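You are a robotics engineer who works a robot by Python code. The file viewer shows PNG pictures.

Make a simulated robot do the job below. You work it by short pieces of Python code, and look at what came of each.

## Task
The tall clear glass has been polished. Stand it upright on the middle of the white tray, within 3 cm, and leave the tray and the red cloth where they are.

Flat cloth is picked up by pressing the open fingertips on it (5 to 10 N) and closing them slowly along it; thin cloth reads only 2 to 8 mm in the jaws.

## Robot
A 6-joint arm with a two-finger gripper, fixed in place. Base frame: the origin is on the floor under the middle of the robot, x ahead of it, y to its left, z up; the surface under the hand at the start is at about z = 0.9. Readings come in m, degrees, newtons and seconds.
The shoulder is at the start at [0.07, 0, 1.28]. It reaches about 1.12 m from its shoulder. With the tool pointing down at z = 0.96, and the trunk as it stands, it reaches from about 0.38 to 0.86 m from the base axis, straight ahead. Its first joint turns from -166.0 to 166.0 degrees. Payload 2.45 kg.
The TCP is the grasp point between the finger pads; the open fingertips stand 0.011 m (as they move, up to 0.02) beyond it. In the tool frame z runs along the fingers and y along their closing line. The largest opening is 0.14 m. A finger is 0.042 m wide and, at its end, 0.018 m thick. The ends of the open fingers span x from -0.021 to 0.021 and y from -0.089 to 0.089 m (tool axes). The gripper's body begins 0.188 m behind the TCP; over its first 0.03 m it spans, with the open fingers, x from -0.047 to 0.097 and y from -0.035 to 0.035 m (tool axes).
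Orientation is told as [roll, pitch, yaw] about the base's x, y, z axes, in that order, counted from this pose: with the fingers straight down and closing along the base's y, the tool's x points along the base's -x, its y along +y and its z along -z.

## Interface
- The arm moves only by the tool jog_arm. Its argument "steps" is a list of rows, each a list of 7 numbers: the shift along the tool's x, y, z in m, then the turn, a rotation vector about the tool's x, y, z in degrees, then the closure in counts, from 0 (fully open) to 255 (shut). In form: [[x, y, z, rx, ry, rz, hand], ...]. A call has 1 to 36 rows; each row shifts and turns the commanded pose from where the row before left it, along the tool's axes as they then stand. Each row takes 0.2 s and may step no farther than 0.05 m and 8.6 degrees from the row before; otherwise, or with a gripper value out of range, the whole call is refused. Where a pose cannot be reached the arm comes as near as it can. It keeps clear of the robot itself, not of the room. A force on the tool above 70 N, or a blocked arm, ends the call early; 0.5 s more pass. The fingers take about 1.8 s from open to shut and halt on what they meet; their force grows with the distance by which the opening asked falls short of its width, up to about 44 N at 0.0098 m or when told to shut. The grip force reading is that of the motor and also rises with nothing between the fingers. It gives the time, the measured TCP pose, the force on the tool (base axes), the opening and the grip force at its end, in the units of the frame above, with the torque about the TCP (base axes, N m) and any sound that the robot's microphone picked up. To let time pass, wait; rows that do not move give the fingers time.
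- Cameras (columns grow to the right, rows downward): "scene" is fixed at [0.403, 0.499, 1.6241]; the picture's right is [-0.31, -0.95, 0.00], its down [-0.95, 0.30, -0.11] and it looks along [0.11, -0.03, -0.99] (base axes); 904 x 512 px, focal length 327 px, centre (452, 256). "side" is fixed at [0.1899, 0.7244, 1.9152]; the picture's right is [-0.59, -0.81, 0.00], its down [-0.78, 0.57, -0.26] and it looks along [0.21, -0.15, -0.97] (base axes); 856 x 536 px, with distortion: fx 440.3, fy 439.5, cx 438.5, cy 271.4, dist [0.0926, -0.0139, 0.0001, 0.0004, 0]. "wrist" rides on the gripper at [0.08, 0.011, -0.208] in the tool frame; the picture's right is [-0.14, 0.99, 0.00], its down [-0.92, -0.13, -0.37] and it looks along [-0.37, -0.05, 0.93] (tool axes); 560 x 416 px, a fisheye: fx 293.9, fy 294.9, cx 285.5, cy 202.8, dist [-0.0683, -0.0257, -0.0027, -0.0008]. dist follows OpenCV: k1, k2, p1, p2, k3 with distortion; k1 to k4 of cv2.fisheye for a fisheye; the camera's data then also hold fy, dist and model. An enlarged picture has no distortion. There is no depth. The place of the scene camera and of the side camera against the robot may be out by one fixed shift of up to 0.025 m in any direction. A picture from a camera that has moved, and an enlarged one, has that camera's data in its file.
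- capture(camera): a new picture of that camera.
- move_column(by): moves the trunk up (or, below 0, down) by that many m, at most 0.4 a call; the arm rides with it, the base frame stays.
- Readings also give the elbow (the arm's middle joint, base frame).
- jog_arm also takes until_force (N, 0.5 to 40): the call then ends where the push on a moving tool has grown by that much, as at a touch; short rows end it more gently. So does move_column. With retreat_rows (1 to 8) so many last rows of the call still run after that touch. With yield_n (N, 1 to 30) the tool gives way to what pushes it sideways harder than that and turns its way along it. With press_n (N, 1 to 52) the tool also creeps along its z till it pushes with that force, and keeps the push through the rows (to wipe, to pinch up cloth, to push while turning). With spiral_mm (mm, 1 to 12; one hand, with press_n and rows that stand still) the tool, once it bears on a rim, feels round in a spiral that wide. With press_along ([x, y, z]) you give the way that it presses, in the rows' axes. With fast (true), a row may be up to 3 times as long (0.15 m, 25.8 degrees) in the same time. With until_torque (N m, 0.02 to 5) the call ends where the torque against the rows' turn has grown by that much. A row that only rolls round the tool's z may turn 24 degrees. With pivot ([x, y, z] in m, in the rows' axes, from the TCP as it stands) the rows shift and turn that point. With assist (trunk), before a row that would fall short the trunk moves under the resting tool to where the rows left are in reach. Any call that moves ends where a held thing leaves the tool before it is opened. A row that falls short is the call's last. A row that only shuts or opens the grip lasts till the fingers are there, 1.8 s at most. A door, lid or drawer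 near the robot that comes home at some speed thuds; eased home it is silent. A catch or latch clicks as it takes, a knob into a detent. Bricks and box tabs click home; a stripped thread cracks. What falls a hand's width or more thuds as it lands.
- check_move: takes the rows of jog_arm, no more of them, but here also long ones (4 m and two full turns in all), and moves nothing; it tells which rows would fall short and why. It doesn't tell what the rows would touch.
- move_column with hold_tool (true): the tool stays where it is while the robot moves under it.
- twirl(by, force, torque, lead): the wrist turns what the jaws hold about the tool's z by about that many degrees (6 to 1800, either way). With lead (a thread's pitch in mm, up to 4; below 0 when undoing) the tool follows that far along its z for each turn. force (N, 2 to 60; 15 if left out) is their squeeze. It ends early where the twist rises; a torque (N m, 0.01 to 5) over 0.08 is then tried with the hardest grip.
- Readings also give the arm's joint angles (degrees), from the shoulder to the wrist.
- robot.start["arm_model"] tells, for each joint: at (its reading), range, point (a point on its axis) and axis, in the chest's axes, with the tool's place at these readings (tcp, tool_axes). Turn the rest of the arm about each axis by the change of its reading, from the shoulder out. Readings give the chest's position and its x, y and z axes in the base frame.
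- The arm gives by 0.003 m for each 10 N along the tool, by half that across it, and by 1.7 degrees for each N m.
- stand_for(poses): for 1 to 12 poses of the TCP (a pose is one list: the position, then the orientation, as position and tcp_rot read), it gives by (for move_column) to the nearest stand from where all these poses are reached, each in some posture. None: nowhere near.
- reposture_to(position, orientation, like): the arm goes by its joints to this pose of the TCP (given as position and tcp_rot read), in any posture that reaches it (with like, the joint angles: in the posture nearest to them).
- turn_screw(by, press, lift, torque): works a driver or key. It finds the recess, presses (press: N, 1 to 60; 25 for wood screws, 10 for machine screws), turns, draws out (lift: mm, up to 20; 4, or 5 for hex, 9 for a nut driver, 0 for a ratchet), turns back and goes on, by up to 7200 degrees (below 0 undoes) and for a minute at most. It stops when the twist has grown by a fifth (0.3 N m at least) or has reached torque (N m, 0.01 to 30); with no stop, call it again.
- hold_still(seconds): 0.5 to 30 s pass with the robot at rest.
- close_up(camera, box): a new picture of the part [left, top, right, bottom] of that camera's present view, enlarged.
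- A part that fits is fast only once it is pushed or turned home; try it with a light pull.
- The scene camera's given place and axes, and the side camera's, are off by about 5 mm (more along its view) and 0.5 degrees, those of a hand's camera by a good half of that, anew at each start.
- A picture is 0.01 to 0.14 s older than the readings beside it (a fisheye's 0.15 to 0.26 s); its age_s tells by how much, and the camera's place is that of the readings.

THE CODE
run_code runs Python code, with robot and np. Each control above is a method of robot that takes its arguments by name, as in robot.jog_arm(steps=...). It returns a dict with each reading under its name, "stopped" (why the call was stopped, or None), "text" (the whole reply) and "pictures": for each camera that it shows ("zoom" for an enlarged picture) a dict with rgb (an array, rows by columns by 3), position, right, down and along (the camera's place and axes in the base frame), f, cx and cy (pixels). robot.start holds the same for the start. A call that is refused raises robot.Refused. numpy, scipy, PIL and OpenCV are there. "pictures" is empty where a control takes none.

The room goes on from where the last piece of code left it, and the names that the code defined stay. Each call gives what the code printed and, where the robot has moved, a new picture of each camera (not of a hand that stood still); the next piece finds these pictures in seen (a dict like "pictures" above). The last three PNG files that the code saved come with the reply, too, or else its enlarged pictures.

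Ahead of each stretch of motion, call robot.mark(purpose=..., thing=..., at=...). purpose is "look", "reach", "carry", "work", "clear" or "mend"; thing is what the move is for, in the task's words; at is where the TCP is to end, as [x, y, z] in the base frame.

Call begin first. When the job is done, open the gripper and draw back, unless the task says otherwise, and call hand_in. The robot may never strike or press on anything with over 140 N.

Request:
begin()

```text
The code runs in /workdir/runs/start0.
t: 0.0
position: [0.5863, 0.3021, 1.1818]
tcp_rot: [0.0, 0.0, -0.1]
ft_force: [-0.6, -0.1, 0.4]
wrist_torque: [0.0, 0.01, 0.0]
grip_width: 0.1402
grasp_force: 0.0
joint angles: [-30.3, 28.3, 0.0, 86.7, 0.0, 65.0, 30.3]
elbow: [0.2686, 0.1183, 1.6255]
trunk travel left (down, up): [-0.09, 0.14]
chest position: [0.0393, 0.0001, 1.2807]
chest axes: [[1.0, 0.0004, 0.0], [-0.0004, 1.0, 0.0], [0.0, 0.0, 1.0]]
at 0 s; pictures: scene, wrist, side
```

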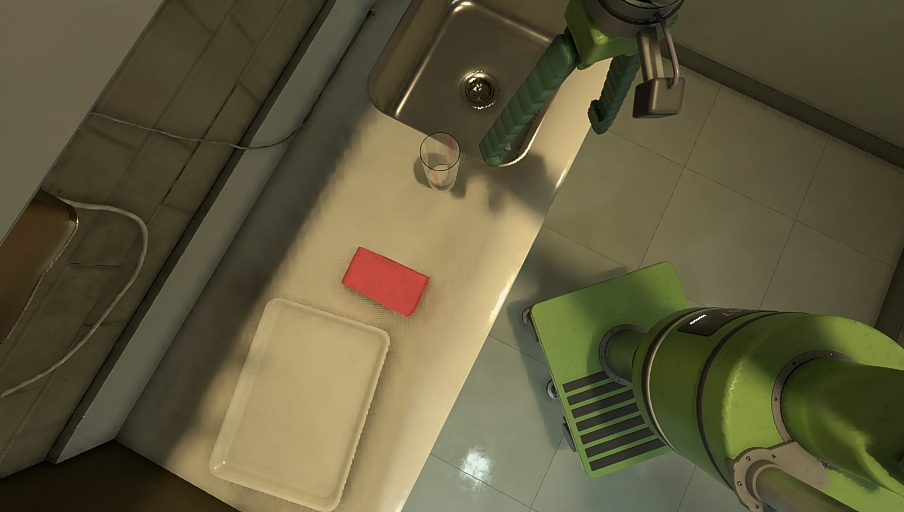

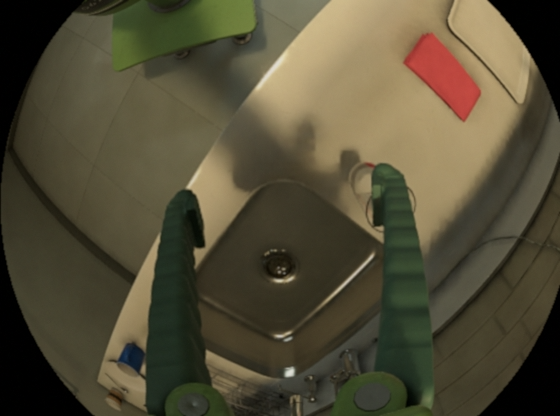

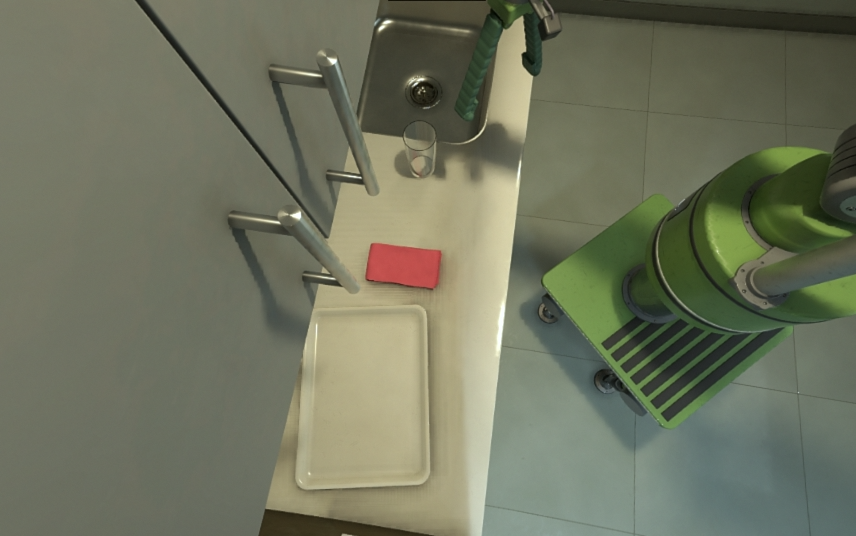

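```python
import numpy as np, cv2
from PIL import Image
st=robot.start
print({k:(v if k!='pictures' else None) for k,v in st.items()})
for c,p in st['pictures'].items():
    print(c,{k:v for k,v in p.items() if k!='rgb'})
z1=robot.close_up(camera='scene',box=[390,115,490,205])
z2=robot.close_up(camera='side',box=[375,105,465,195])
z3=robot.close_up(camera='wrist',box=[330,140,440,250])
for z in (z1,z2,z3):
    print({k:(v if k!='rgb' else v.shape) for k,v in z['pictures']['zoom'].items()})
```

```text
{'stopped': None, 'text': 't: 0.0\nposition: [0.5863, 0.3021, 1.1818]\ntcp_rot: [0.0, 0.0, -0.1]\nft_force: [-0.6, -0.1, 0.4]\nwrist_torque: [0.0, 0.01, 0.0]\ngrip_width: 0.1402\ngrasp_force: 0.0\njoint angles: [-30.3, 28.3, 0.0, 86.7, 0.0, 65.0, 30.3]\nelbow: [0.2686, 0.1183, 1.6255]\ntrunk travel left (down, up): [-0.09, 0.14]\nchest position: [0.0393, 0.0001, 1.2807]\nchest axes: [[1.0, 0.0004, 0.0], [-0.0004, 1.0, 0.0], [0.0, 0.0, 1.0]]', 't': 0.0, 'position': [0.5863, 0.3021, 1.1818], 'tcp_rot': [0.0, 0.0, -0.1], 'ft_force': [-0.6, -0.1, 0.4], 'wrist_torque': [0.0, 0.01, 0.0], 'grip_width': 0.1402, 'grasp_force': 0.0, 'joint angles': [-30.3, 28.3, 0.0, 86.7, 0.0, 65.0, 30.3], 'elbow': [0.2686, 0.1183, 1.6255], 'trunk travel left (down, up)': [-0.09, 0.14], 'chest position': [0.0393, 0.0001, 1.2807], 'chest axes': [[1.0, 0.0004, 0.0], [-0.0004, 1.0, 0.0], [0.0, 0.0, 1.0]], 'pictures': None, 'arm_model': {'at': [-30.29, 28.29, 0.0, 86.69, 0.0, 65.02, 30.27], 'range': [[-164.0, 164.0], [-84.0, 118.0], [0.0, 0.0], [2.0, 147.0], [-164.0, 164.0], [-115.0, 115.0], [-172.0, 172.0]], 'point': [[0.03, 0.0, -0.175], [0.03, 0.0, 0.0], [0.0811, 0.0298, 0.1099], [0.2307, 0.1172, 0.3473], [0.3415, 0.182, 0.3317], [0.5459, 0.3013, 0.2214], [0.5459, 0.3013, 0.1514]], 'axis': [[0.0, 0.0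, -1.0], [-0.5044, 0.8635, 0.0], [0.0, 0.0, 0.0], [-0.5044, 0.8635, 0.0], [0.7827, 0.4572, -0.4223], [-0.5044, 0.8635, -0.0001], [0.0001, 0.0, -1.0]], 'slides': [False, False, False, False, False, False, False], 'tcp': [0.5459, 0.3013, -0.0986], 'tool_axes': [[-1.0, -0.0005, -0.0001], [-0.0005, 1.0, 0.0], [0.0001, 0.0, -1.0]]}}
scene {'position': array([0.403 , 0.499 , 1.6241]), 'right': array([-0.3063, -0.9519,  0.    ]), 'down': array([-0.946 ,  0.3044, -0.1119]), 'along': array([ 0.1065, -0.0343, -0.9937]), 'f': 327.4, 'cx': 452.0, 'cy': 256.0, 'age_s': 0.073}
wrist {'position': array([0.5069, 0.3138, 1.3905]), 'right': array([1.377e-01, 9.904e-01, 5.000e-04]), 'down': array([ 0.9203, -0.1281,  0.3697]), 'along': array([ 0.3663, -0.0505, -0.9292]), 'f': 293.9, 'cx': 285.5, 'cy': 202.8, 'fy': 294.9, 'dist': array([-0.0683, -0.0257, -0.0027, -0.0008]), 'model': 'fisheye', 'age_s': 0.19}
side {'position': array([0.1899, 0.7244, 1.9152]), 'right': array([-0.5919, -0.806 ,  0.    ]), 'down': array([-0.779 ,  0.572 , -0.2567]), 'along': array([ 0.207 , -0.152 , -0.9665]), 'f': 440.3, 'cx': 438.5, 'cy': 271.4, 'fy': 439.5, 'dist': array([ 0.0926, -0.0139,  0.0001,  0.0004,  0.    ]), 'model': 'radial', 'age_s': 0.057}
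{'position': array([0.403 , 0.499 , 1.6241]), 'right': array([-0.3063, -0.9519,  0.    ]), 'down': array([-0.946 ,  0.3044, -0.1119]), 'along': array([ 0.1065, -0.0343, -0.9937]), 'f': 1862.4, 'cx': 520.3, 'cy': 802.1, 'age_s': 0.073, 'rgb': (512, 904, 3)}
{'position': array([0.1899, 0.7244, 1.9152]), 'right': array([-0.5919, -0.806 ,  0.    ]), 'down': array([-0.779 ,  0.572 , -0.2567]), 'along': array([ 0.207 , -0.152 , -0.9665]), 'f': 2671.3, 'cx': 539.5, 'cy': 998.9, 'age_s': 0.057, 'rgb': (537, 856, 3)}
{'position': array([0.5069, 0.3138, 1.3905]), 'right': array([1.377e-01, 9.904e-01, 5.000e-04]), 'down': array([ 0.9203, -0.1281,  0.3697]), 'along': array([ 0.3663, -0.0505, -0.9292]), 'f': 1223.4, 'cx': -187.1, 'cy': 318.5, 'age_s': 0.19, 'rgb': (560, 560, 3)}
at 0 s; pictures: 002_zoom.png, 003_zoom.png, 004_zoom.png
```

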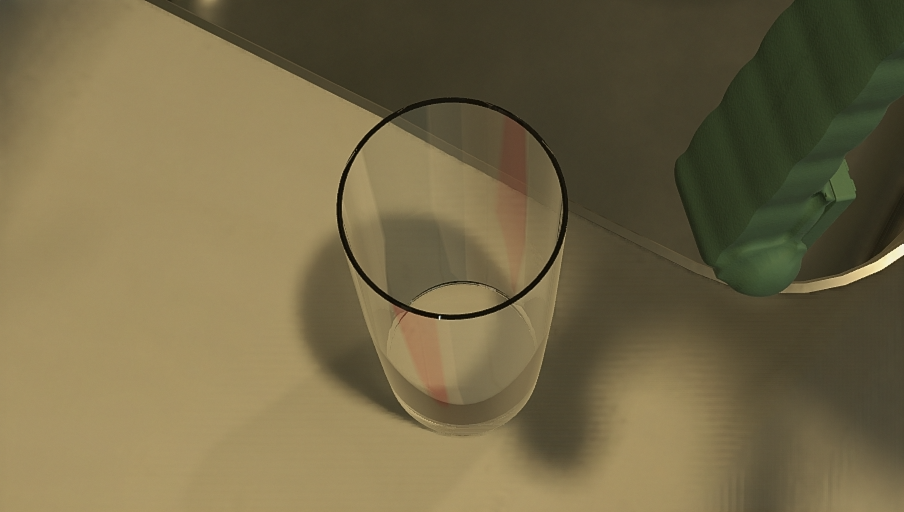

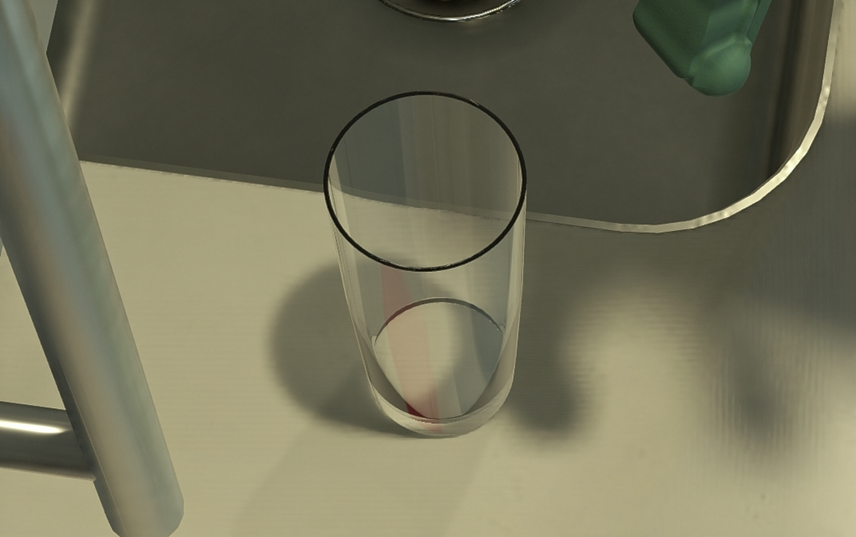

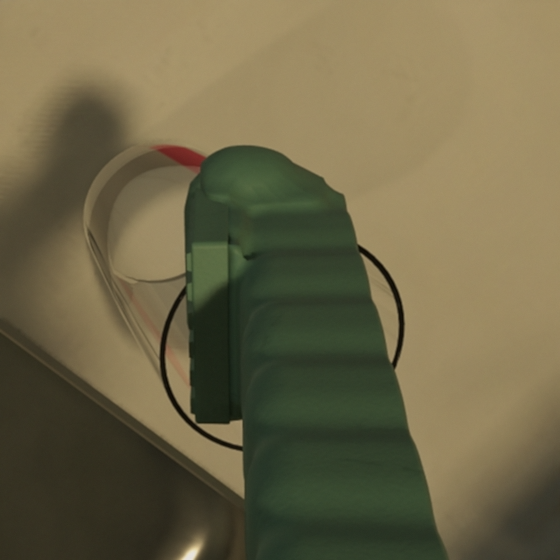

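```python
from scipy.optimize import least_squares
from scipy.spatial.transform import Rotation as Rot
def ray(p,u,v):
    fy=p.get('fy',p['f'])
    K=np.array([[p['f'],0,p['cx']],[0,fy,p['cy']],[0,0,1.]])
    pt=np.array([[[u,v]]],float)
    m=p.get('model')
    if m=='fisheye': x,y=cv2.fisheye.undistortPoints(pt,K,np.array(p['dist'],float))[0,0]
    elif m=='radial': x,y=cv2.undistortPoints(pt,K,np.array(p['dist'],float))[0,0]
    else: x,y=(u-p['cx'])/p['f'],(v-p['cy'])/fy
    d=x*np.array(p['right'])+y*np.array(p['down'])+np.array(p['along'])
    return np.array(p['position']),d/np.linalg.norm(d)
def onz(p,u,v,z):
    o,d=ray(p,u,v); return o+d*(z-o[2])/d[2]
def proj(p,X):
    X=np.atleast_2d(X)-np.array(p['position'])
    c=np.stack([X@p['right'],X@p['down'],X@p['along']],1)
    fy=p.get('fy',p['f'])
    K=np.array([[p['f'],0,p['cx']],[0,fy,p['cy']],[0,0,1.]])
    m=p.get('model')
    if m=='fisheye': return cv2.fisheye.projectPoints(c[None],np.zeros(3),np.zeros(3),K,np.array(p['dist'],float))[0][0]
    return cv2.projectPoints(c,np.zeros(3),np.zeros(3),K,np.array(p['dist'],float) if m=='radial' else None)[0][:,0]
def tri(rs):
    A=np.zeros((3,3));b=np.zeros(3)
    for o,d in rs:
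        M=np.eye(3)-np.outer(d,d);A+=M;b+=M@o
    X=np.linalg.solve(A,b)
    return X,[round(float(np.linalg.norm(np.cross(X-o,d))),4) for o,d in rs]
Z1,Z2,Z3=[z['pictures']['zoom'] for z in (z1,z2,z3)]
def darkpts(p,c,ax,tol,thr):
    g=p['rgb'].astype(float).mean(2)
    pts=[]
    for a in np.linspace(0,2*np.pi,90,endpoint=False):
        rr=np.linspace(-tol,tol,4*tol+1)
        xs=c[0]+(ax[0]+rr)*np.cos(a);ys=c[1]+(ax[1]+rr)*np.sin(a)
        val=cv2.remap(g.astype(np.float32),xs[None].astype(np.float32),ys[None].astype(np.float32),cv2.INTER_LINEAR)[0]
        i=val.argmin()
        if val[i]<thr and val[i]<0.7*np.median(val): pts.append((xs[i],ys[i]))
    return np.array(pts)
P1=darkpts(Z1,(452,208),(114,109),8,60);P2=darkpts(Z2,(425,181),(100,89),8,60)
P3=np.array([(186,288),(170,318),(163,358),(170,395),(190,424),(215,441),(240,447),(360,246),(385,270),(399,298),(402,325),(396,362)])
print(len(P1),len(P2))
def circ(Q):
    A=np.c_[2*Q[:,:2],np.ones(len(Q))];s=np.linalg.lstsq(A,(Q[:,:2]**2).sum(1),rcond=None)[0]
    r=np.sqrt(s[2]+s[0]**2+s[1]**2)
    return s[:2].round(4),round(r,4),round(np.std(np.linalg.norm(Q[:,:2]-s[:2],axis=1)),5)
for z in (1.0,1.02,1.04,1.06,1.08):
    print(z,[circ(np.array([onz(p,*q,z) for q in P])) for p,P in ((Z1,P1),(Z2,P2),(Z3,P3))])
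t1=robot.close_up(camera='scene',box=[190,230,450,512])['pictures']['zoom']
t2=robot.close_up(camera='side',box=[270,230,470,510])['pictures']['zoom']
t3=robot.close_up(camera='wrist',box=[390,0,550,140])['pictures']['zoom']
```

```text
90 90
1.0 [(array([0.6765, 0.4363]), np.float64(0.0396), np.float64(0.0004)), (array([0.6756, 0.4229]), np.float64(0.0383), np.float64(0.00024)), (array([0.6929, 0.4522]), np.float64(0.0413), np.float64(0.00029))]
1.02 [(array([0.6677, 0.4383]), np.float64(0.0383), np.float64(0.00039)), (array([0.665 , 0.4295]), np.float64(0.0375), np.float64(0.00024)), (array([0.6834, 0.4451]), np.float64(0.0392), np.float64(0.00028))]
1.04 [(array([0.659 , 0.4403]), np.float64(0.037), np.float64(0.00038)), (array([0.6544, 0.4361]), np.float64(0.0366), np.float64(0.00023)), (array([0.6739, 0.438 ]), np.float64(0.0371), np.float64(0.00026))]
1.06 [(array([0.6502, 0.4423]), np.float64(0.0357), np.float64(0.00036)), (array([0.6437, 0.4427]), np.float64(0.0358), np.float64(0.00023)), (array([0.6644, 0.4309]), np.float64(0.035), np.float64(0.00025))]
1.08 [(array([0.6415, 0.4443]), np.float64(0.0345), np.float64(0.00035)), (array([0.6331, 0.4493]), np.float64(0.035), np.float64(0.00022)), (array([0.6548, 0.4238]), np.float64(0.0329), np.float64(0.00023))]
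at 0 s; pictures: 005_zoom.png, 006_zoom.png, 007_zoom.png
```

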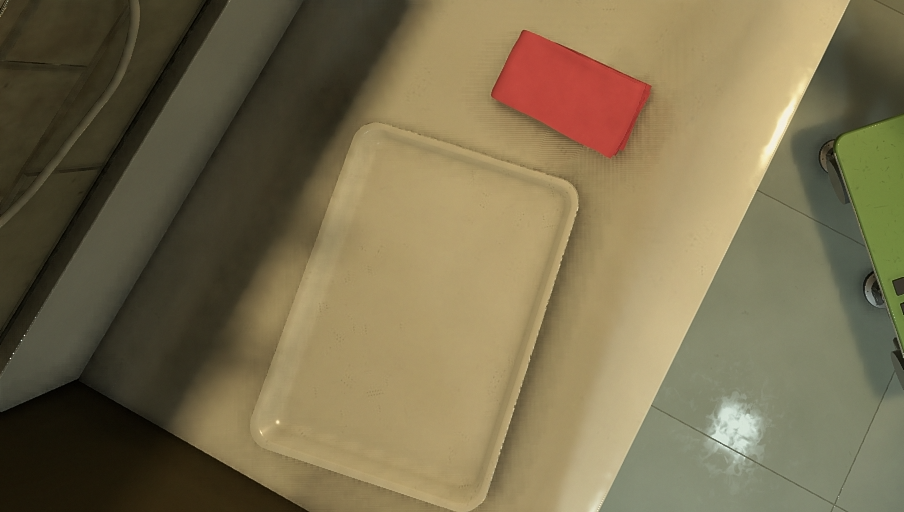

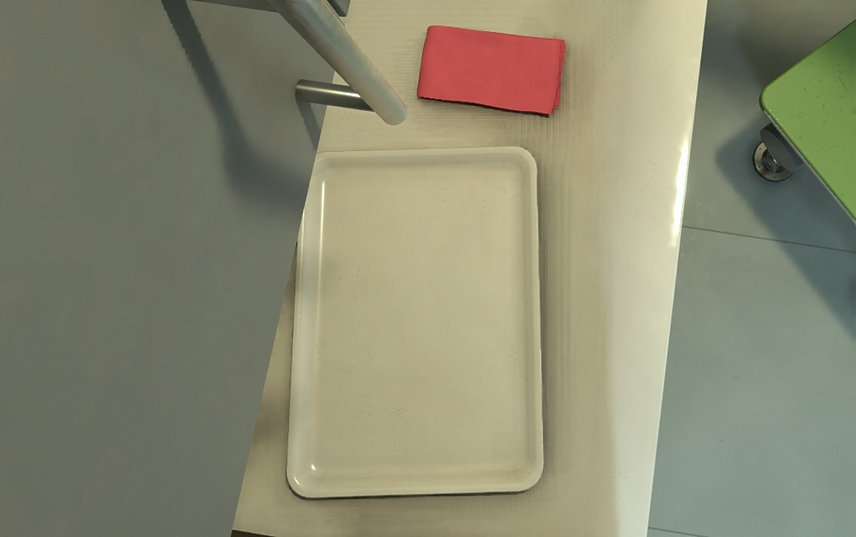

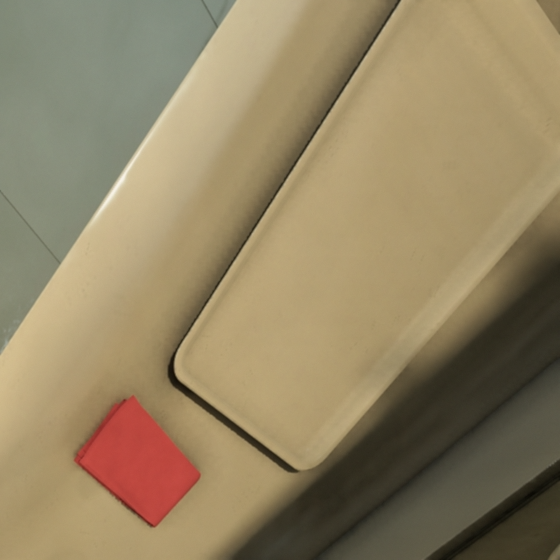

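```python
S=st['pictures']['scene'];D=st['pictures']['side'];W=st['pictures']['wrist']
# cloth corners
cl={'far-wall':((523,30),(428,27),(156,526)),'far-front':((651,86),(566,40),(77,457)),'near-front':((613,157),(552,113),(133,396)),'near-wall':((491,95),(418,97),(200,476))}
for k,(a,b,c) in cl.items():
    print(k,onz(t1,*a,.905).round(3),onz(t2,*b,.905).round(3),onz(t3,*c,.905).round(3), tri([ray(t1,*a),ray(t2,*b)]),tri([ray(t1,*a),ray(t2,*b),ray(t3,*c)]))
# cabinet lower front edge
def plane(p,a,b):
    o,d1=ray(p,*a);_,d2=ray(p,*b);n=np.cross(d1,d2);return o,n/np.linalg.norm(n)
o,n=plane(S,(165,0),(0,245))
for q in ((379,2),(335,215),(300,370),(259,534)):
    oo,d=ray(D,*q);print('cab',(oo+d*((o-oo)@n)/(d@n)).round(3))
for q in ((532,100),(513,260),(484,520)): print('counter edge',onz(D,*q,.9).round(3))
for q in ((118,440),(290,140)): print('counter back',onz(S,*q,.9).round(3))
for q in ((118,440),(238,510)): print('counter end',onz(S,*q,.9).round(3))
f1=robot.close_up(camera='scene',box=[450,40,650,180])['pictures']['zoom']
f2=robot.close_up(camera='side',box=[390,20,570,140])['pictures']['zoom']
f3=robot.close_up(camera='wrist',box=[150,130,430,350])['pictures']['zoom']
```

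```text
far-wall [0.563 0.664 0.905] [0.558 0.656 0.905] [0.578 0.658 0.905] (array([0.55627243, 0.6585009 , 0.92008048]), [0.004, 0.004]) (array([0.56787979, 0.66052394, 0.89921356]), [0.0057, 0.009, 0.0106])
far-front [0.45  0.535 0.905] [0.444 0.529 0.905] [0.464 0.531 0.905] (array([0.44608975, 0.53232572, 0.91013838]), [0.0047, 0.0047]) (array([0.45357081, 0.53274207, 0.89398177]), [0.0042, 0.0096, 0.0103])
near-front [0.383 0.604 0.905] [0.379 0.597 0.905] [0.401 0.604 0.905] (array([0.38068726, 0.60017056, 0.91434177]), [0.0038, 0.0038]) (array([0.38789279, 0.60253257, 0.89915796]), [0.0052, 0.0098, 0.0127])
near-wall [0.499 0.722 0.905] [0.491 0.716 0.905] [0.514 0.713 0.905] (array([0.49370676, 0.71772414, 0.91208583]), [0.0049, 0.0049]) (array([0.50366855, 0.72141235, 0.89204772]), [0.0058, 0.0102, 0.0111])
cab [0.549 0.539 1.524]
cab [0.376 0.709 1.525]
cab [0.273 0.81  1.526]
cab [0.187 0.896 1.526]
counter edge [0.637 0.093 0.9  ]
counter edge [0.325 0.404 0.9  ]
counter edge [-0.068  0.799  0.9  ]
counter back [0.326 1.258 0.9  ]
counter back [0.853 0.749 0.9  ]
counter end [0.326 1.258 0.9  ]
counter end [0.117 1.051 0.9  ]
at 0 s; pictures: 008_zoom.png, 009_zoom.png, 010_zoom.png
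```

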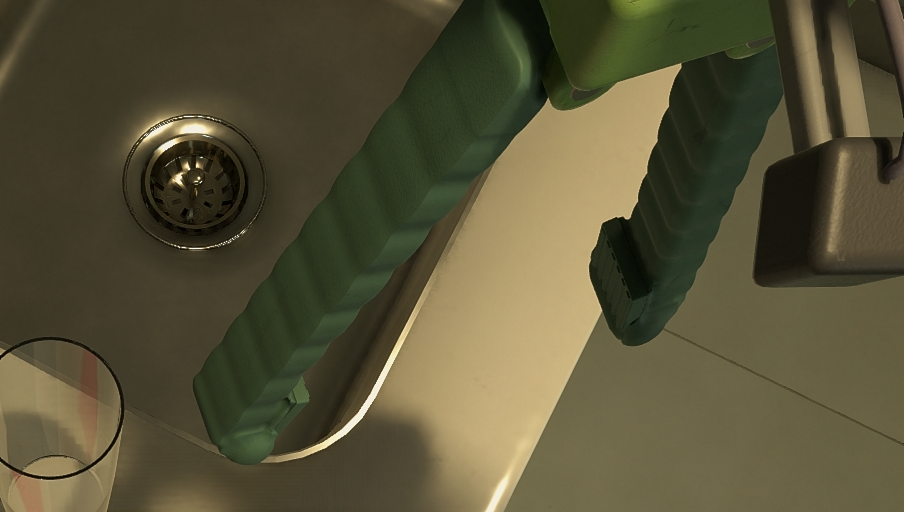

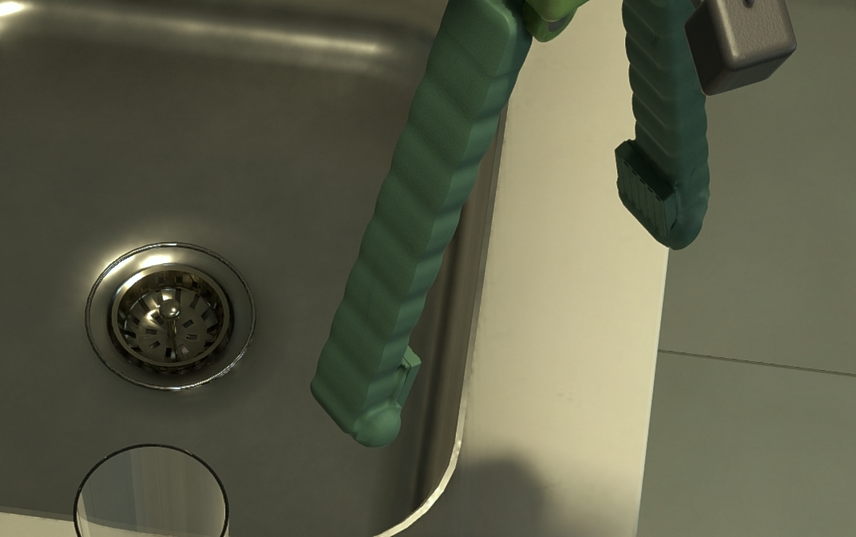

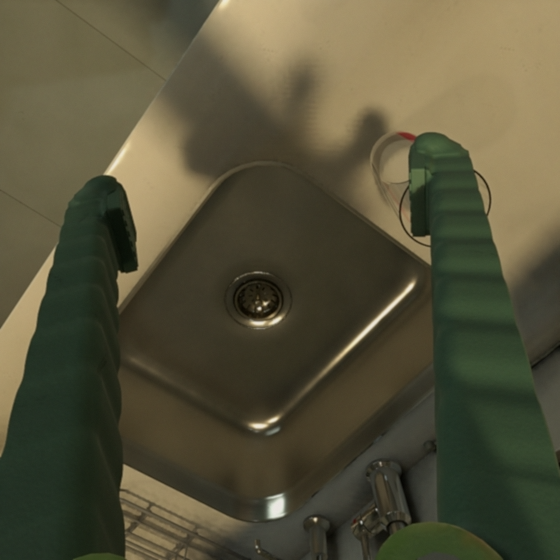

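```python
for nm,a,b,c in (('ballL',(246,438),(377,424),(Z3,(250,178))),('ballR',(638,322),(680,228),(f3,(104,192)))):
    X,e=tri([ray(f1,*a),ray(f2,*b)])
    print(nm,X.round(4),e,'wrist@1.18',onz(c[0],*c[1],1.18).round(4),onz(f1,*a,1.18).round(4),onz(f2,*b,1.18).round(4))
print('drain',tri([ray(f1,195,182),ray(f2,170,316)]),[onz(f3,258,299,z).round(3) for z in(.70,.73,.76)])
def inter(a,b,c,d):
    l=np.cross([*a,1],[*b,1]);m=np.cross([*c,1],[*d,1]);x=np.cross(l,m).astype(float);return x[:2]/x[2]
E1=[((385,124),(562,178)),((577,215),(488,490)),((455,511),(268,452)),((253,418),(353,140))]
E2=[((330,152),(515,146)),((537,170),(544,465)),((520,491),(310,498)),((287,470),(298,250))]
for p,E in ((t1,E1),(t2,E2)):
    C=np.array([onz(p,*inter(*E[i],*E[(i+1)%4]),.92) for i in range(4)])
    print(C.round(3),C.mean(0).round(4),np.linalg.norm(C-np.roll(C,1,0),axis=1).round(3))
E3=[((400,3),(182,350)),((185,388),(295,467)),((325,460),(558,205))]
for i in range(2): print('wrist corner',onz(t3,*inter(*E3[i],*E3[i+1]),.92).round(3))
# glass base
for z in (.89,.9,.91):
    print(z,circ(np.array([onz(Z1,*q,z) for q in ((397,400),(415,421),(440,433),(464,436),(490,432),(515,418),(531,397))])),
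      circ(np.array([onz(Z2,*q,z) for q in ((375,398),(393,421),(418,434),(442,438),(468,433),(494,417),(510,393))])),
      circ(np.array([onz(Z3,*q,z) for q in ((83,220),(88,190),(105,164),(130,148),(160,144),(190,150))])))
R0=np.diag([-1.,1,-1])
def Rrpy(r): return Rot.from_euler('xyz',r,degrees=True).as_matrix()@R0
def rows_from(poses,p0,R0_,grips):
    rows=[];p,R=np.array(p0,float),R0_
    for (q,Q),g in zip(poses,grips):
        rows.append([*(R.T@(q-p)),*Rot.from_matrix(R.T@Q).as_rotvec(degrees=True),g]);p,R=q,Q
    return [[float(x) for x in r] for r in rows]
print(Rrpy([0,-45,36]).round(3))
G=np.array([.669,.435,1.0]);T=np.array([.325,.865,1.005])
Rg=Rrpy([0,-45,36]);Rt=Rrpy([0,-45,70])
poses=[(G-.1*Rg[:,2],Rg),(G,Rg),(G+[0,0,.07],Rg),(T+[0,0,.07],Rt),(T,Rt),(T-.13*Rt[:,2],Rt)]
print(robot.check_move(steps=rows_from(poses,st['position'],Rrpy(st['tcp_rot']),[0]*6))['text'])
```

```text
ballL [0.5614 0.384  1.1778] [0.0025, 0.0025] wrist@1.18 [0.574  0.3827 1.18  ] [0.5627 0.3858 1.18  ] [0.5581 0.3838 1.18  ]
ballR [0.5667 0.2127 1.1619] [0.0011, 0.0011] wrist@1.18 [0.5761 0.2233 1.18  ] [0.5605 0.225  1.18  ] [0.5574 0.2238 1.18  ]
drain (array([0.91258008, 0.25208126, 0.76634259]), [0.0035, 0.0035]) [array([0.968, 0.232, 0.7  ]), array([0.948, 0.236, 0.73 ]), array([0.928, 0.239, 0.76 ])]
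[[0.362 0.64  0.92 ]
 [0.056 0.855 0.92 ]
 [0.209 1.083 0.92 ]
 [0.519 0.87  0.92 ]] [0.2864 0.8623 0.92  ] [0.278 0.374 0.275 0.377]
[[0.356 0.636 0.92 ]
 [0.05  0.847 0.92 ]
 [0.206 1.073 0.92 ]
 [0.511 0.862 0.92 ]] [0.2806 0.8546 0.92  ] [0.273 0.372 0.275 0.371]
wrist corner [0.387 0.635 0.92 ]
wrist corner [0.538 0.857 0.92 ]
0.89 (array([0.6608, 0.4404]), np.float64(0.0315), np.float64(0.00017)) (array([0.6554, 0.4339]), np.float64(0.0306), np.float64(7e-05)) (array([0.6747, 0.4359]), np.float64(0.029), np.float64(0.00027))
0.9 (array([0.6573, 0.4412]), np.float64(0.031), np.float64(0.00017)) (array([0.6509, 0.4368]), np.float64(0.0303), np.float64(7e-05)) (array([0.6714, 0.4335]), np.float64(0.0284), np.float64(0.00026))
0.91 (array([0.6538, 0.442 ]), np.float64(0.0306), np.float64(0.00016)) (array([0.6464, 0.4396]), np.float64(0.03), np.float64(7e-05)) (array([0.668, 0.431]), np.float64(0.0278), np.float64(0.00026))
[[-0.572 -0.588  0.572]
 [-0.416  0.809  0.416]
 [-0.707  0.    -0.707]]
would fall short: row 1, 2, 3, 4 (row 1: the arm can't take that pose from this posture; short by 0.033 m and 13.0 degrees; another posture of the arm reaches the last pose; with assist the robot looks for a place from which the rows are in reach)
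at 0 s; pictures: scene, wrist, side
```

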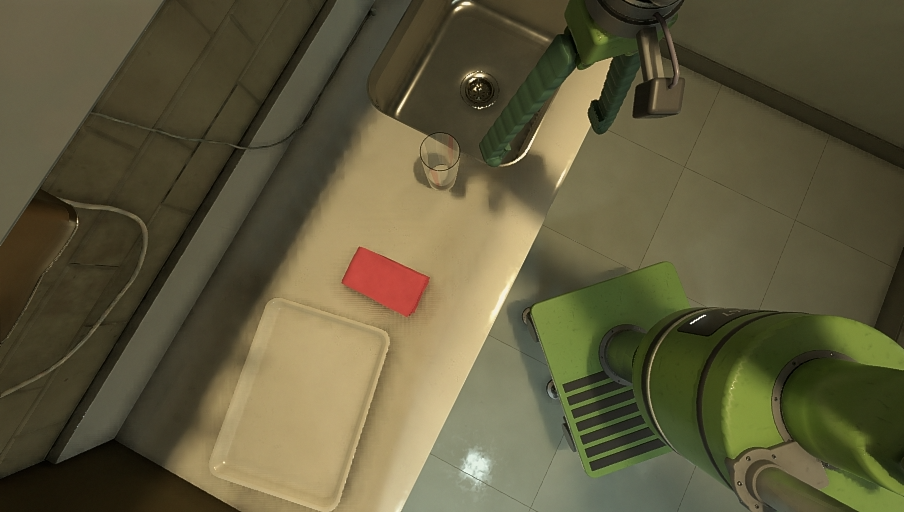

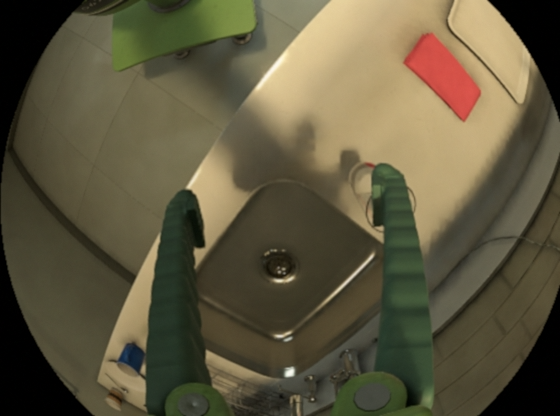

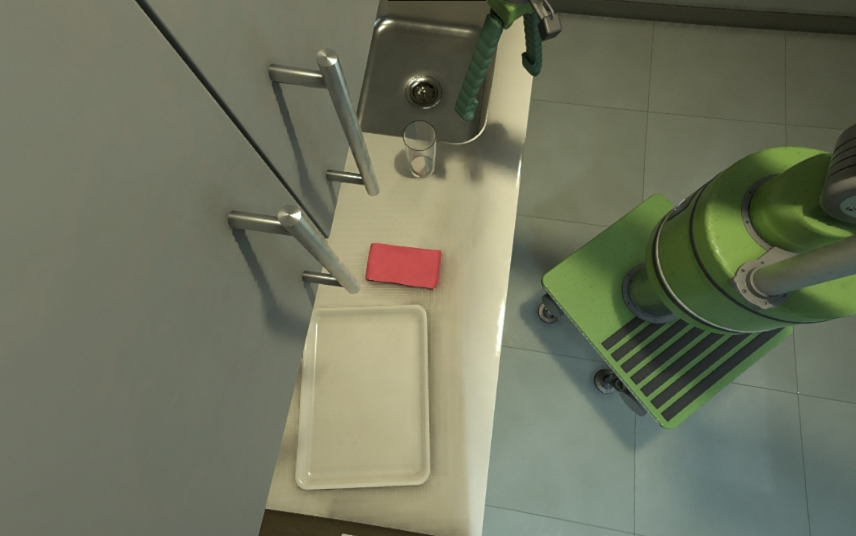

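```python
am=st['arm_model'];chest=np.array(st['chest position'])
def fk(q,ch=chest):
    R=np.eye(3);t=np.zeros(3);pts=[]
    for i in range(7):
        a=np.array(am['axis'][i]);p=np.array(am['point'][i]);pts.append(R@p+t+ch)
        if not a.any(): continue
        Ri=Rot.from_rotvec(a/np.linalg.norm(a)*np.radians(q[i]-am['at'][i])).as_matrix()
        t=t+R@(p-Ri@p);R=R@Ri
    return R@np.array(am['tcp'])+t+ch,R@np.array(am['tool_axes']).T,np.array(pts)
def ik(p,Q,q0):
    def f(q):
        a,b,_=fk(q);return np.r_[(a-p)*100,Rot.from_matrix(b.T@Q).as_rotvec()*30,(q-q0)*1e-4]
    s=least_squares(f,q0);return s.x,np.linalg.norm(s.fun[:6])
G=np.array([.672,.436,1.0]);T=np.array([.305,.855,1.005])
for tilt in (20,23,26,30):
    Rg=Rrpy([0,-tilt,36]);Rt=Rrpy([0,-tilt,74])
    poses=[(G-.12*Rg[:,2],Rg),(G,Rg),(G+[0,0,.06],Rg),((G+T)/2+[0,0,.06],Rrpy([0,-tilt,56])),(T+[0,0,.06],Rt),(T,Rt),(T-.13*Rt[:,2],Rt)]
    q=np.array(am['at']);print('tilt',tilt)
    for p,Q in poses:
        q,e=ik(p,Q,q);pts=fk(q)[2];print(q.round(0),round(e,3),'elbow',pts[3].round(2),'wrist',pts[5].round(2))
    print(robot.check_move(steps=rows_from(poses,st['position'],Rrpy(st['tcp_rot']),[0]*7))['text'])
```

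```text
tilt 20
[-36.  33.   0.  93.   0.  34.  -0.] 0.0 elbow [0.28 0.15 1.61] wrist [0.55 0.35 1.41]
[-36.  47.  -0.  87.   0.  26.  -0.] 0.0 elbow [0.34 0.19 1.54] wrist [0.58 0.37 1.3 ]
[-36.  42.  -0.  86.   0.  32.  -0.] 0.0 elbow [0.32 0.18 1.56] wrist [0.58 0.37 1.36]
[-57.  45.  -0.  80.  -1.  35.   2.] 0.0 elbow [0.24 0.27 1.55] wrist [0.43 0.55 1.36]
[-75.  65.  -0.  38.  -0.  56.   1.] 0.0 elbow [0.17 0.38 1.42] wrist [0.27 0.75 1.37]
[-75.  69.  -0.  41.  -0.  51.   1.] 0.0 elbow [0.18 0.39 1.4 ] wrist [0.27 0.75 1.31]
[-75.  52.  -0.  55.  -0.  53.   1.] 0.0 elbow [0.16 0.34 1.5 ] wrist [0.26 0.71 1.43]
every row is in reach
tilt 23
[-36.  31.   0.  98.   0.  28.  -0.] 0.0 elbow [0.27 0.15 1.62] wrist [0.53 0.33 1.41]
[-36.  45.   0.  91.   0.  21.  -0.] 0.0 elbow [0.33 0.19 1.54] wrist [0.57 0.36 1.29]
[-36.  40.   0.  90.   0.  27.  -0.] 0.0 elbow [0.31 0.18 1.57] wrist [0.57 0.36 1.35]
[-57.  43.   0.  84.  -1.  30.   2.] 0.0 elbow [0.24 0.26 1.56] wrist [0.42 0.54 1.36]
[-75.  62.  -0.  47.  -0.  49.   1.] 0.0 elbow [0.17 0.37 1.44] wrist [0.27 0.73 1.36]
[-75.  65.  -0.  49.  -0.  43.   1.] 0.0 elbow [0.17 0.38 1.42] wrist [0.27 0.73 1.3 ]
[-75.  49.   0.  63.  -0.  45.   1.] 0.0 elbow [0.16 0.33 1.52] wrist [0.26 0.69 1.42]
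every row is in reach
tilt 26
[-36.  29.   0. 103.   0.  22.  -0.] 0.0 elbow [0.26 0.14 1.62] wrist [0.52 0.32 1.4 ]
[-36.  44.   0.  94.   0.  15.  -0.] 0.0 elbow [0.33 0.19 1.55] wrist [0.56 0.35 1.29]
[-36.  39.   0.  93.   0.  21.  -0.] 0.0 elbow [0.31 0.17 1.58] wrist [0.56 0.35 1.35]
[-57.  42.   0.  88.  -1.  25.   2.] 0.0 elbow [0.24 0.26 1.56] wrist [0.41 0.53 1.35]
[-75.  59.   0.  54.  -0.  42.   1.] 0.0 elbow [0.17 0.36 1.46] wrist [0.27 0.72 1.35]
[-75.  63.   0.  55.  -1.  36.   1.] 0.0 elbow [0.17 0.37 1.44] wrist [0.27 0.72 1.29]
[-75.  46.   0.  70.  -1.  38.   1.] 0.0 elbow [0.16 0.32 1.54] wrist [0.25 0.67 1.41]
every row is in reach
tilt 30
[-36.  28.  -0. 108.   0.  14.  -0.] 0.0 elbow [0.25 0.13 1.63] wrist [0.49 0.31 1.38]
[-36.  44.  -0.  98.   1.   8.  -1.] 0.0 elbow [0.33 0.18 1.55] wrist [0.54 0.34 1.28]
[-36.  38.  -0.  98.   0.  14.  -0.] 0.0 elbow [0.3  0.17 1.58] wrist [0.54 0.34 1.34]
[-57.  40.  -0.  92.  -2.  17.   3.] 0.0 elbow [0.23 0.25 1.57] wrist [0.4  0.51 1.34]
[-75.  56.  -0.  61.  -1.  33.   1.] 0.0 elbow [0.17 0.35 1.48] wrist [0.26 0.7  1.34]
[-75.  60.  -0.  62.  -1.  28.   1.] 0.0 elbow [0.17 0.37 1.45] wrist [0.26 0.7  1.28]
[-75.  43.  -0.  78.  -1.  29.   1.] 0.0 elbow [0.15 0.3  1.56] wrist [0.24 0.64 1.39]
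every row is in reach
at 0 s; pictures: scene, wrist, side
```

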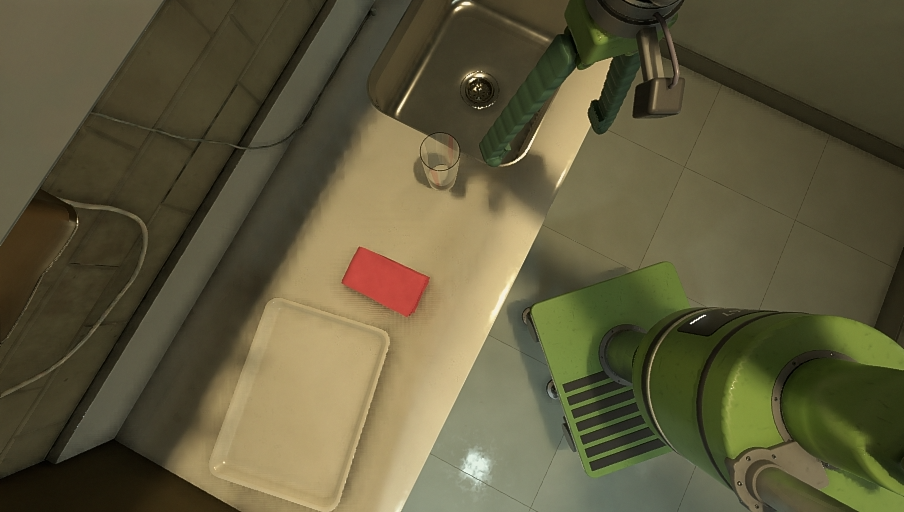

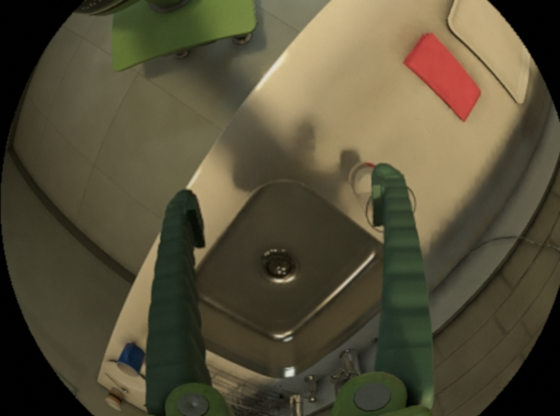

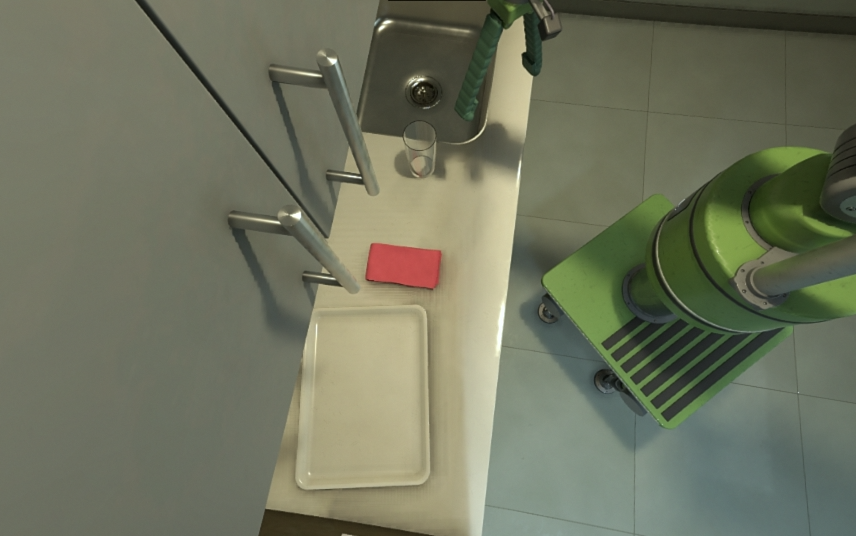

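```python
def ease(n):
    s=np.arange(1,n+1)/n;return 0.5-0.5*np.cos(np.pi*s)
cmd={'p':np.array(st['position']),'r':np.array(st['tcp_rot'],float)}
def run(ps,rs,gs,**kw):
    rows=rows_from([(np.array(p,float),Rrpy(r)) for p,r in zip(ps,rs)],cmd['p'],Rrpy(cmd['r']),gs)
    out=robot.jog_arm(steps=rows,**kw)
    if out['stopped']: cmd['p'],cmd['r']=np.array(out['position']),np.array(out['tcp_rot'],float)
    else: cmd['p'],cmd['r']=np.array(ps[-1],float),np.array(rs[-1],float)
    print(out['text']);return out
def go(p,r,g,n,**kw):
    s=ease(n)[:,None]
    return run(cmd['p']+s*(np.array(p)-cmd['p']),cmd['r']+s*(np.array(r)-cmd['r']),[g]*n,**kw)
rg=[0,-25,36];Rg=Rrpy(rg)
pre=G-.11*Rg[:,2]
robot.mark(purpose='reach',thing='tall clear glass',at=[float(x) for x in pre])
o1=go(pre,rg,0,10)
print(pre)
w1=robot.close_up(camera='wrist',box=[200,90,380,270])['pictures']['zoom']
print({k:v for k,v in w1.items() if k!='rgb'})
```

```text
t: 2.5
position: [0.6343, 0.41, 1.0993]
tcp_rot: [0.2, -24.8, 35.9]
ft_force: [0.7, 0.8, 0.5]
wrist_torque: [-0.03, -0.01, -0.01]
grip_width: 0.1402
grasp_force: 0.0
joint angles: [-36.0, 31.2, 0.0, 100.4, 0.2, 23.5, -0.1]
elbow: [0.271, 0.1491, 1.6149]
joints allow a turn about the tool's z of: [170.0, -170.0]
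trunk travel left (down, up): [-0.09, 0.14]
chest position: [0.0393, 0.0002, 1.2807]
chest axes: [[1.0, 0.0, 0.0], [0.0, 1.0, -0.0001], [0.0, 0.0001, 1.0]]
[0.63439041 0.40867503 1.09969386]
{'position': array([0.5003, 0.327 , 1.2546]), 'right': array([-0.481 ,  0.8747,  0.0592]), 'down': array([0.6274, 0.2963, 0.7202]), 'along': array([ 0.6124,  0.3836, -0.6913]), 'f': 821.4, 'cx': 264.4, 'cy': 355.4, 'age_s': 0.185}
at 2 s; pictures: scene, wrist, side, 019_zoom.png
```

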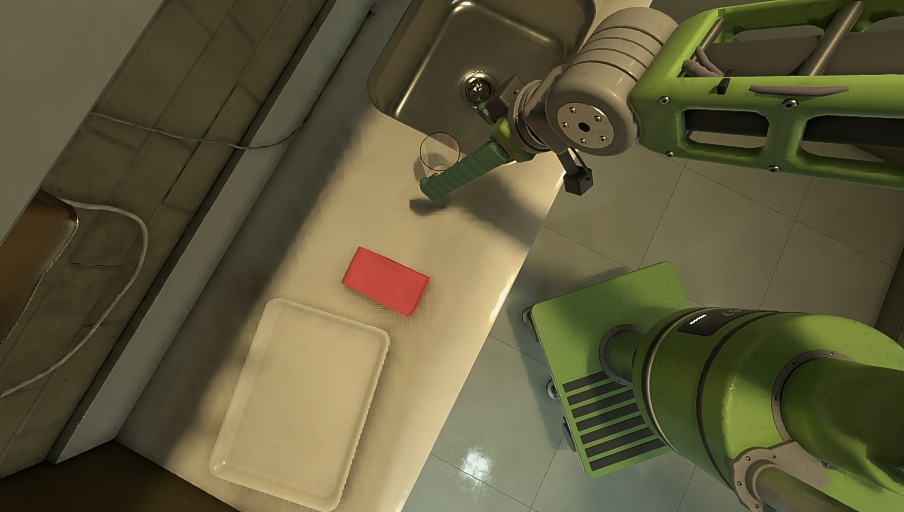

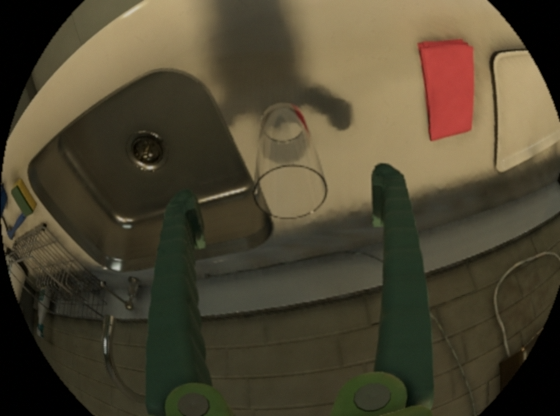

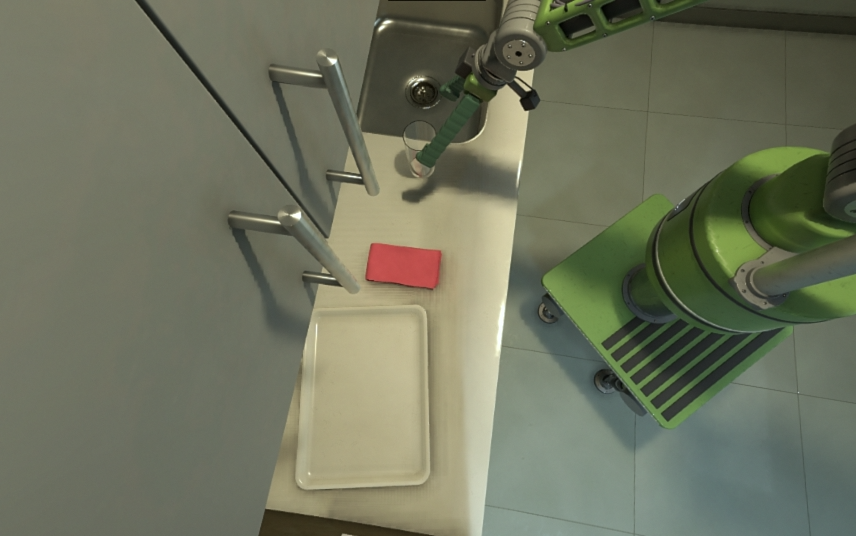

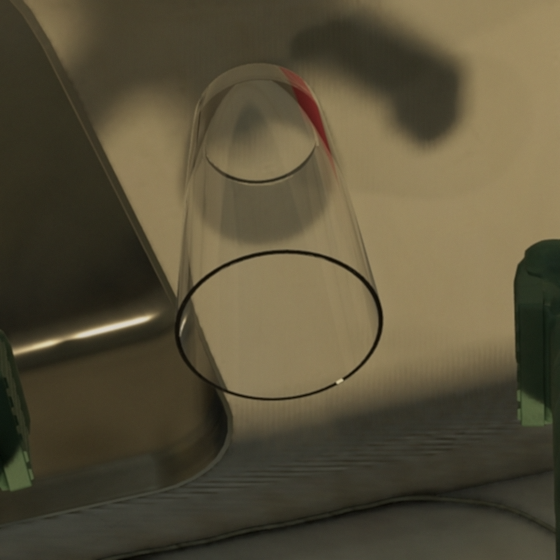

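```python
P4=np.array([(177,330),(185,298),(210,273),(250,255),(290,251),(330,259),(364,281),(381,318),(370,354),(340,381),(305,395),(270,399),(230,392),(197,372)])
for z in (1.03,1.04,1.045,1.05,1.06):
    print(z,[circ(np.array([onz(p,*q,z) for q in P])) for p,P in ((w1,P4),(Z3,P3))])
for z in (.89,.9,.91):
    print(z,circ(np.array([onz(w1,*q,z) for q in ((197,105),(208,84),(230,69),(258,63),(285,67),(306,82),(319,102))])))
w2=robot.close_up(camera='wrist',box=[405,25,560,185])['pictures']['zoom']
```

```text
1.03 [(array([0.6852, 0.4504]), np.float64(0.0394), np.float64(0.00026)), (array([0.6787, 0.4415]), np.float64(0.0381), np.float64(0.00027))]
1.04 [(array([0.677 , 0.4449]), np.float64(0.0376), np.float64(0.00025)), (array([0.6739, 0.438 ]), np.float64(0.0371), np.float64(0.00026))]
1.045 [(array([0.6728, 0.4421]), np.float64(0.0367), np.float64(0.00024)), (array([0.6715, 0.4362]), np.float64(0.0366), np.float64(0.00026))]
1.05 [(array([0.6687, 0.4394]), np.float64(0.0359), np.float64(0.00023)), (array([0.6691, 0.4345]), np.float64(0.036), np.float64(0.00025))]
1.06 [(array([0.6605, 0.4339]), np.float64(0.0341), np.float64(0.00022)), (array([0.6644, 0.4309]), np.float64(0.035), np.float64(0.00025))]
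0.89 (array([0.679 , 0.4462]), np.float64(0.0316), np.float64(0.00022))
0.9 (array([0.6741, 0.4429]), np.float64(0.0307), np.float64(0.00021))
0.91 (array([0.6692, 0.4397]), np.float64(0.0299), np.float64(0.00021))
at 2 s; pictures: 021_zoom.png
```

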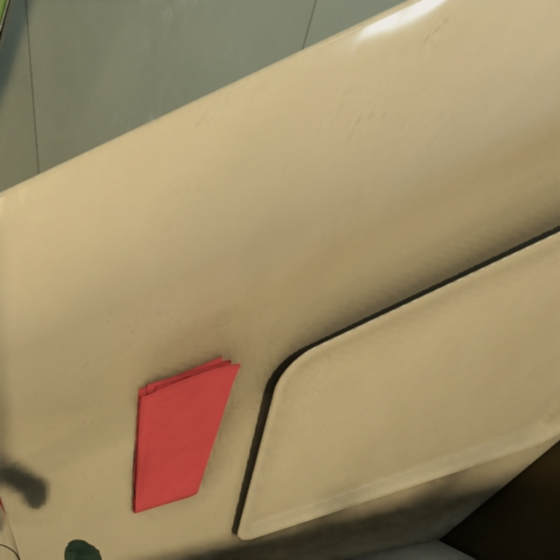

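```python
def toolray(p,u,v,pos,rot):
    o,d=ray(p,u,v);R=Rrpy(rot);return R.T@(o-np.array(pos)),R.T@d
def onx(p,u,v,x,pos,rot):
    o,d=toolray(p,u,v,pos,rot);return (o+d*(x-o[0])/d[0]).round(4)
a=(st['position'],st['tcp_rot'])
print('pad top far',onx(Z3,192,422,-.019,*a),onx(Z3,230,421,-.019,*a),'pad top near',onx(Z3,188,245,.019,*a),onx(Z3,228,242,.019,*a))
for q in ((243,420),(244,480),(245,555)): print('inner far edge',onx(Z3,*q,-.018,*a))
for q in ((433,300),(435,400),(438,515),(119,330),(121,420),(122,530)): print('inner far edge',onx(f3,*q,-.018,*a))
w3=robot.close_up(camera='wrist',box=[340,150,460,270])['pictures']['zoom']
w4=robot.close_up(camera='wrist',box=[130,170,250,290])['pictures']['zoom']
s5=robot.close_up(camera='scene',box=[400,80,560,210])['pictures']['zoom']
for nm,q in (('far-front',(139,391)),('near-front',(240,364)),('near-wall',(197,494)),('far-wall',(135,512))): print(nm,onz(w2,*q,.905).round(3))
E=[((558,232),(318,346)),((278,382),(240,528)),((255,539),(558,437))]
for i in range(2): print('wrist corner',onz(w2,*inter(*E[i],*E[i+1]),.92).round(3))
```

```text
pad top far [-0.019   0.0614 -0.027 ] [-0.019   0.0673 -0.0283] pad top near [ 0.019   0.0563 -0.0458] [ 0.019   0.0616 -0.0466]
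inner far edge [-0.018   0.0687 -0.0303]
inner far edge [-0.018   0.0629 -0.0487]
inner far edge [-0.018   0.0569 -0.0677]
inner far edge [-0.018   0.0549 -0.0757]
inner far edge [-0.018   0.0416 -0.1177]
inner far edge [-0.018   0.0327 -0.1462]
inner far edge [-0.018  -0.0558 -0.0722]
inner far edge [-0.018  -0.0426 -0.1134]
inner far edge [-0.018  -0.0333 -0.1433]
far-front [0.47  0.535 0.905]
near-front [0.4   0.613 0.905]
near-wall [0.514 0.726 0.905]
far-wall [0.579 0.666 0.905]
wrist corner [0.382 0.641 0.92 ]
wrist corner [0.54  0.871 0.92 ]
at 2 s; pictures: 022_zoom.png, 023_zoom.png, 024_zoom.png
```

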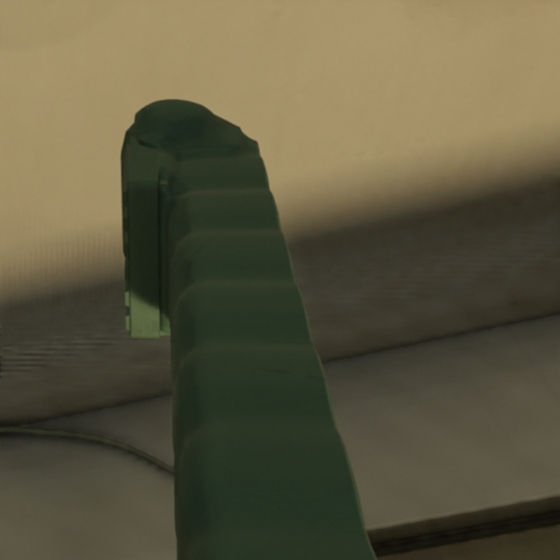

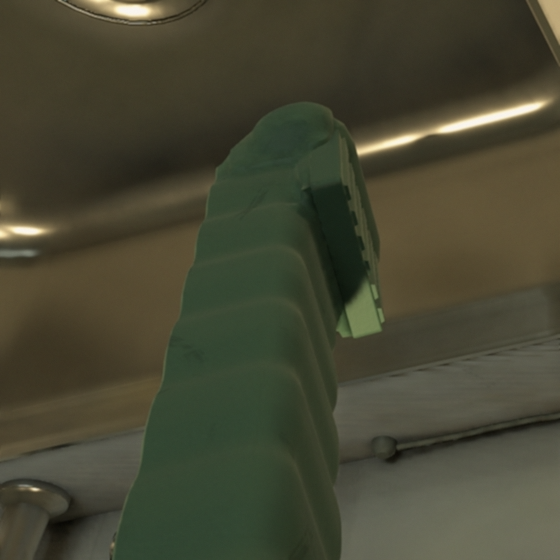

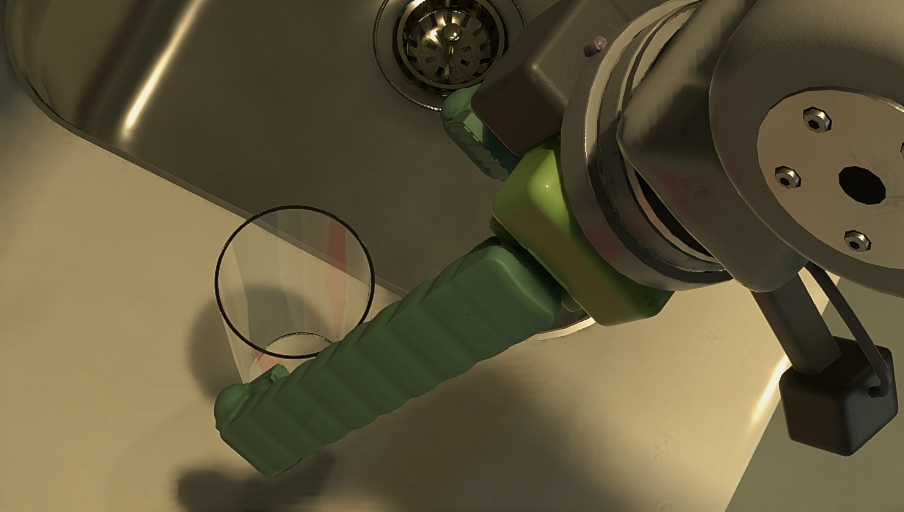

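```python
GA=np.array([.6705,.439])
G=np.array([*GA,1.016])+.017*Rg[:,2]
robot.mark(purpose='reach',thing='tall clear glass',at=[float(x) for x in G])
o2=go(G,rg,30,7)
w5=robot.close_up(camera='wrist',box=[160,110,420,340])['pictures']['zoom']
s6=robot.close_up(camera='scene',box=[390,105,510,215])['pictures']['zoom']
print(G)
```

```text
t: 4.3
position: [0.6757, 0.4423, 0.9999]
tcp_rot: [0.2, -24.7, 35.9]
ft_force: [0.8, 0.7, 0.6]
wrist_torque: [0.02, 0.01, 0.03]
grip_width: 0.123
grasp_force: 0.0
joint angles: [-36.1, 45.5, 0.0, 91.4, 0.0, 18.4, 0.2]
elbow: [0.3321, 0.1898, 1.5432]
joints allow a turn about the tool's z of: [170.0, -170.0]
trunk travel left (down, up): [-0.09, 0.14]
chest position: [0.0393, 0.0001, 1.2807]
chest axes: [[1.0, 0.0, 0.0], [0.0, 1.0, 0.0], [0.0, 0.0, 1.0]]
[0.67631239 0.44322295 1.00059277]
at 4 s; pictures: scene, wrist, side, 026_zoom.png, 027_zoom.png
```

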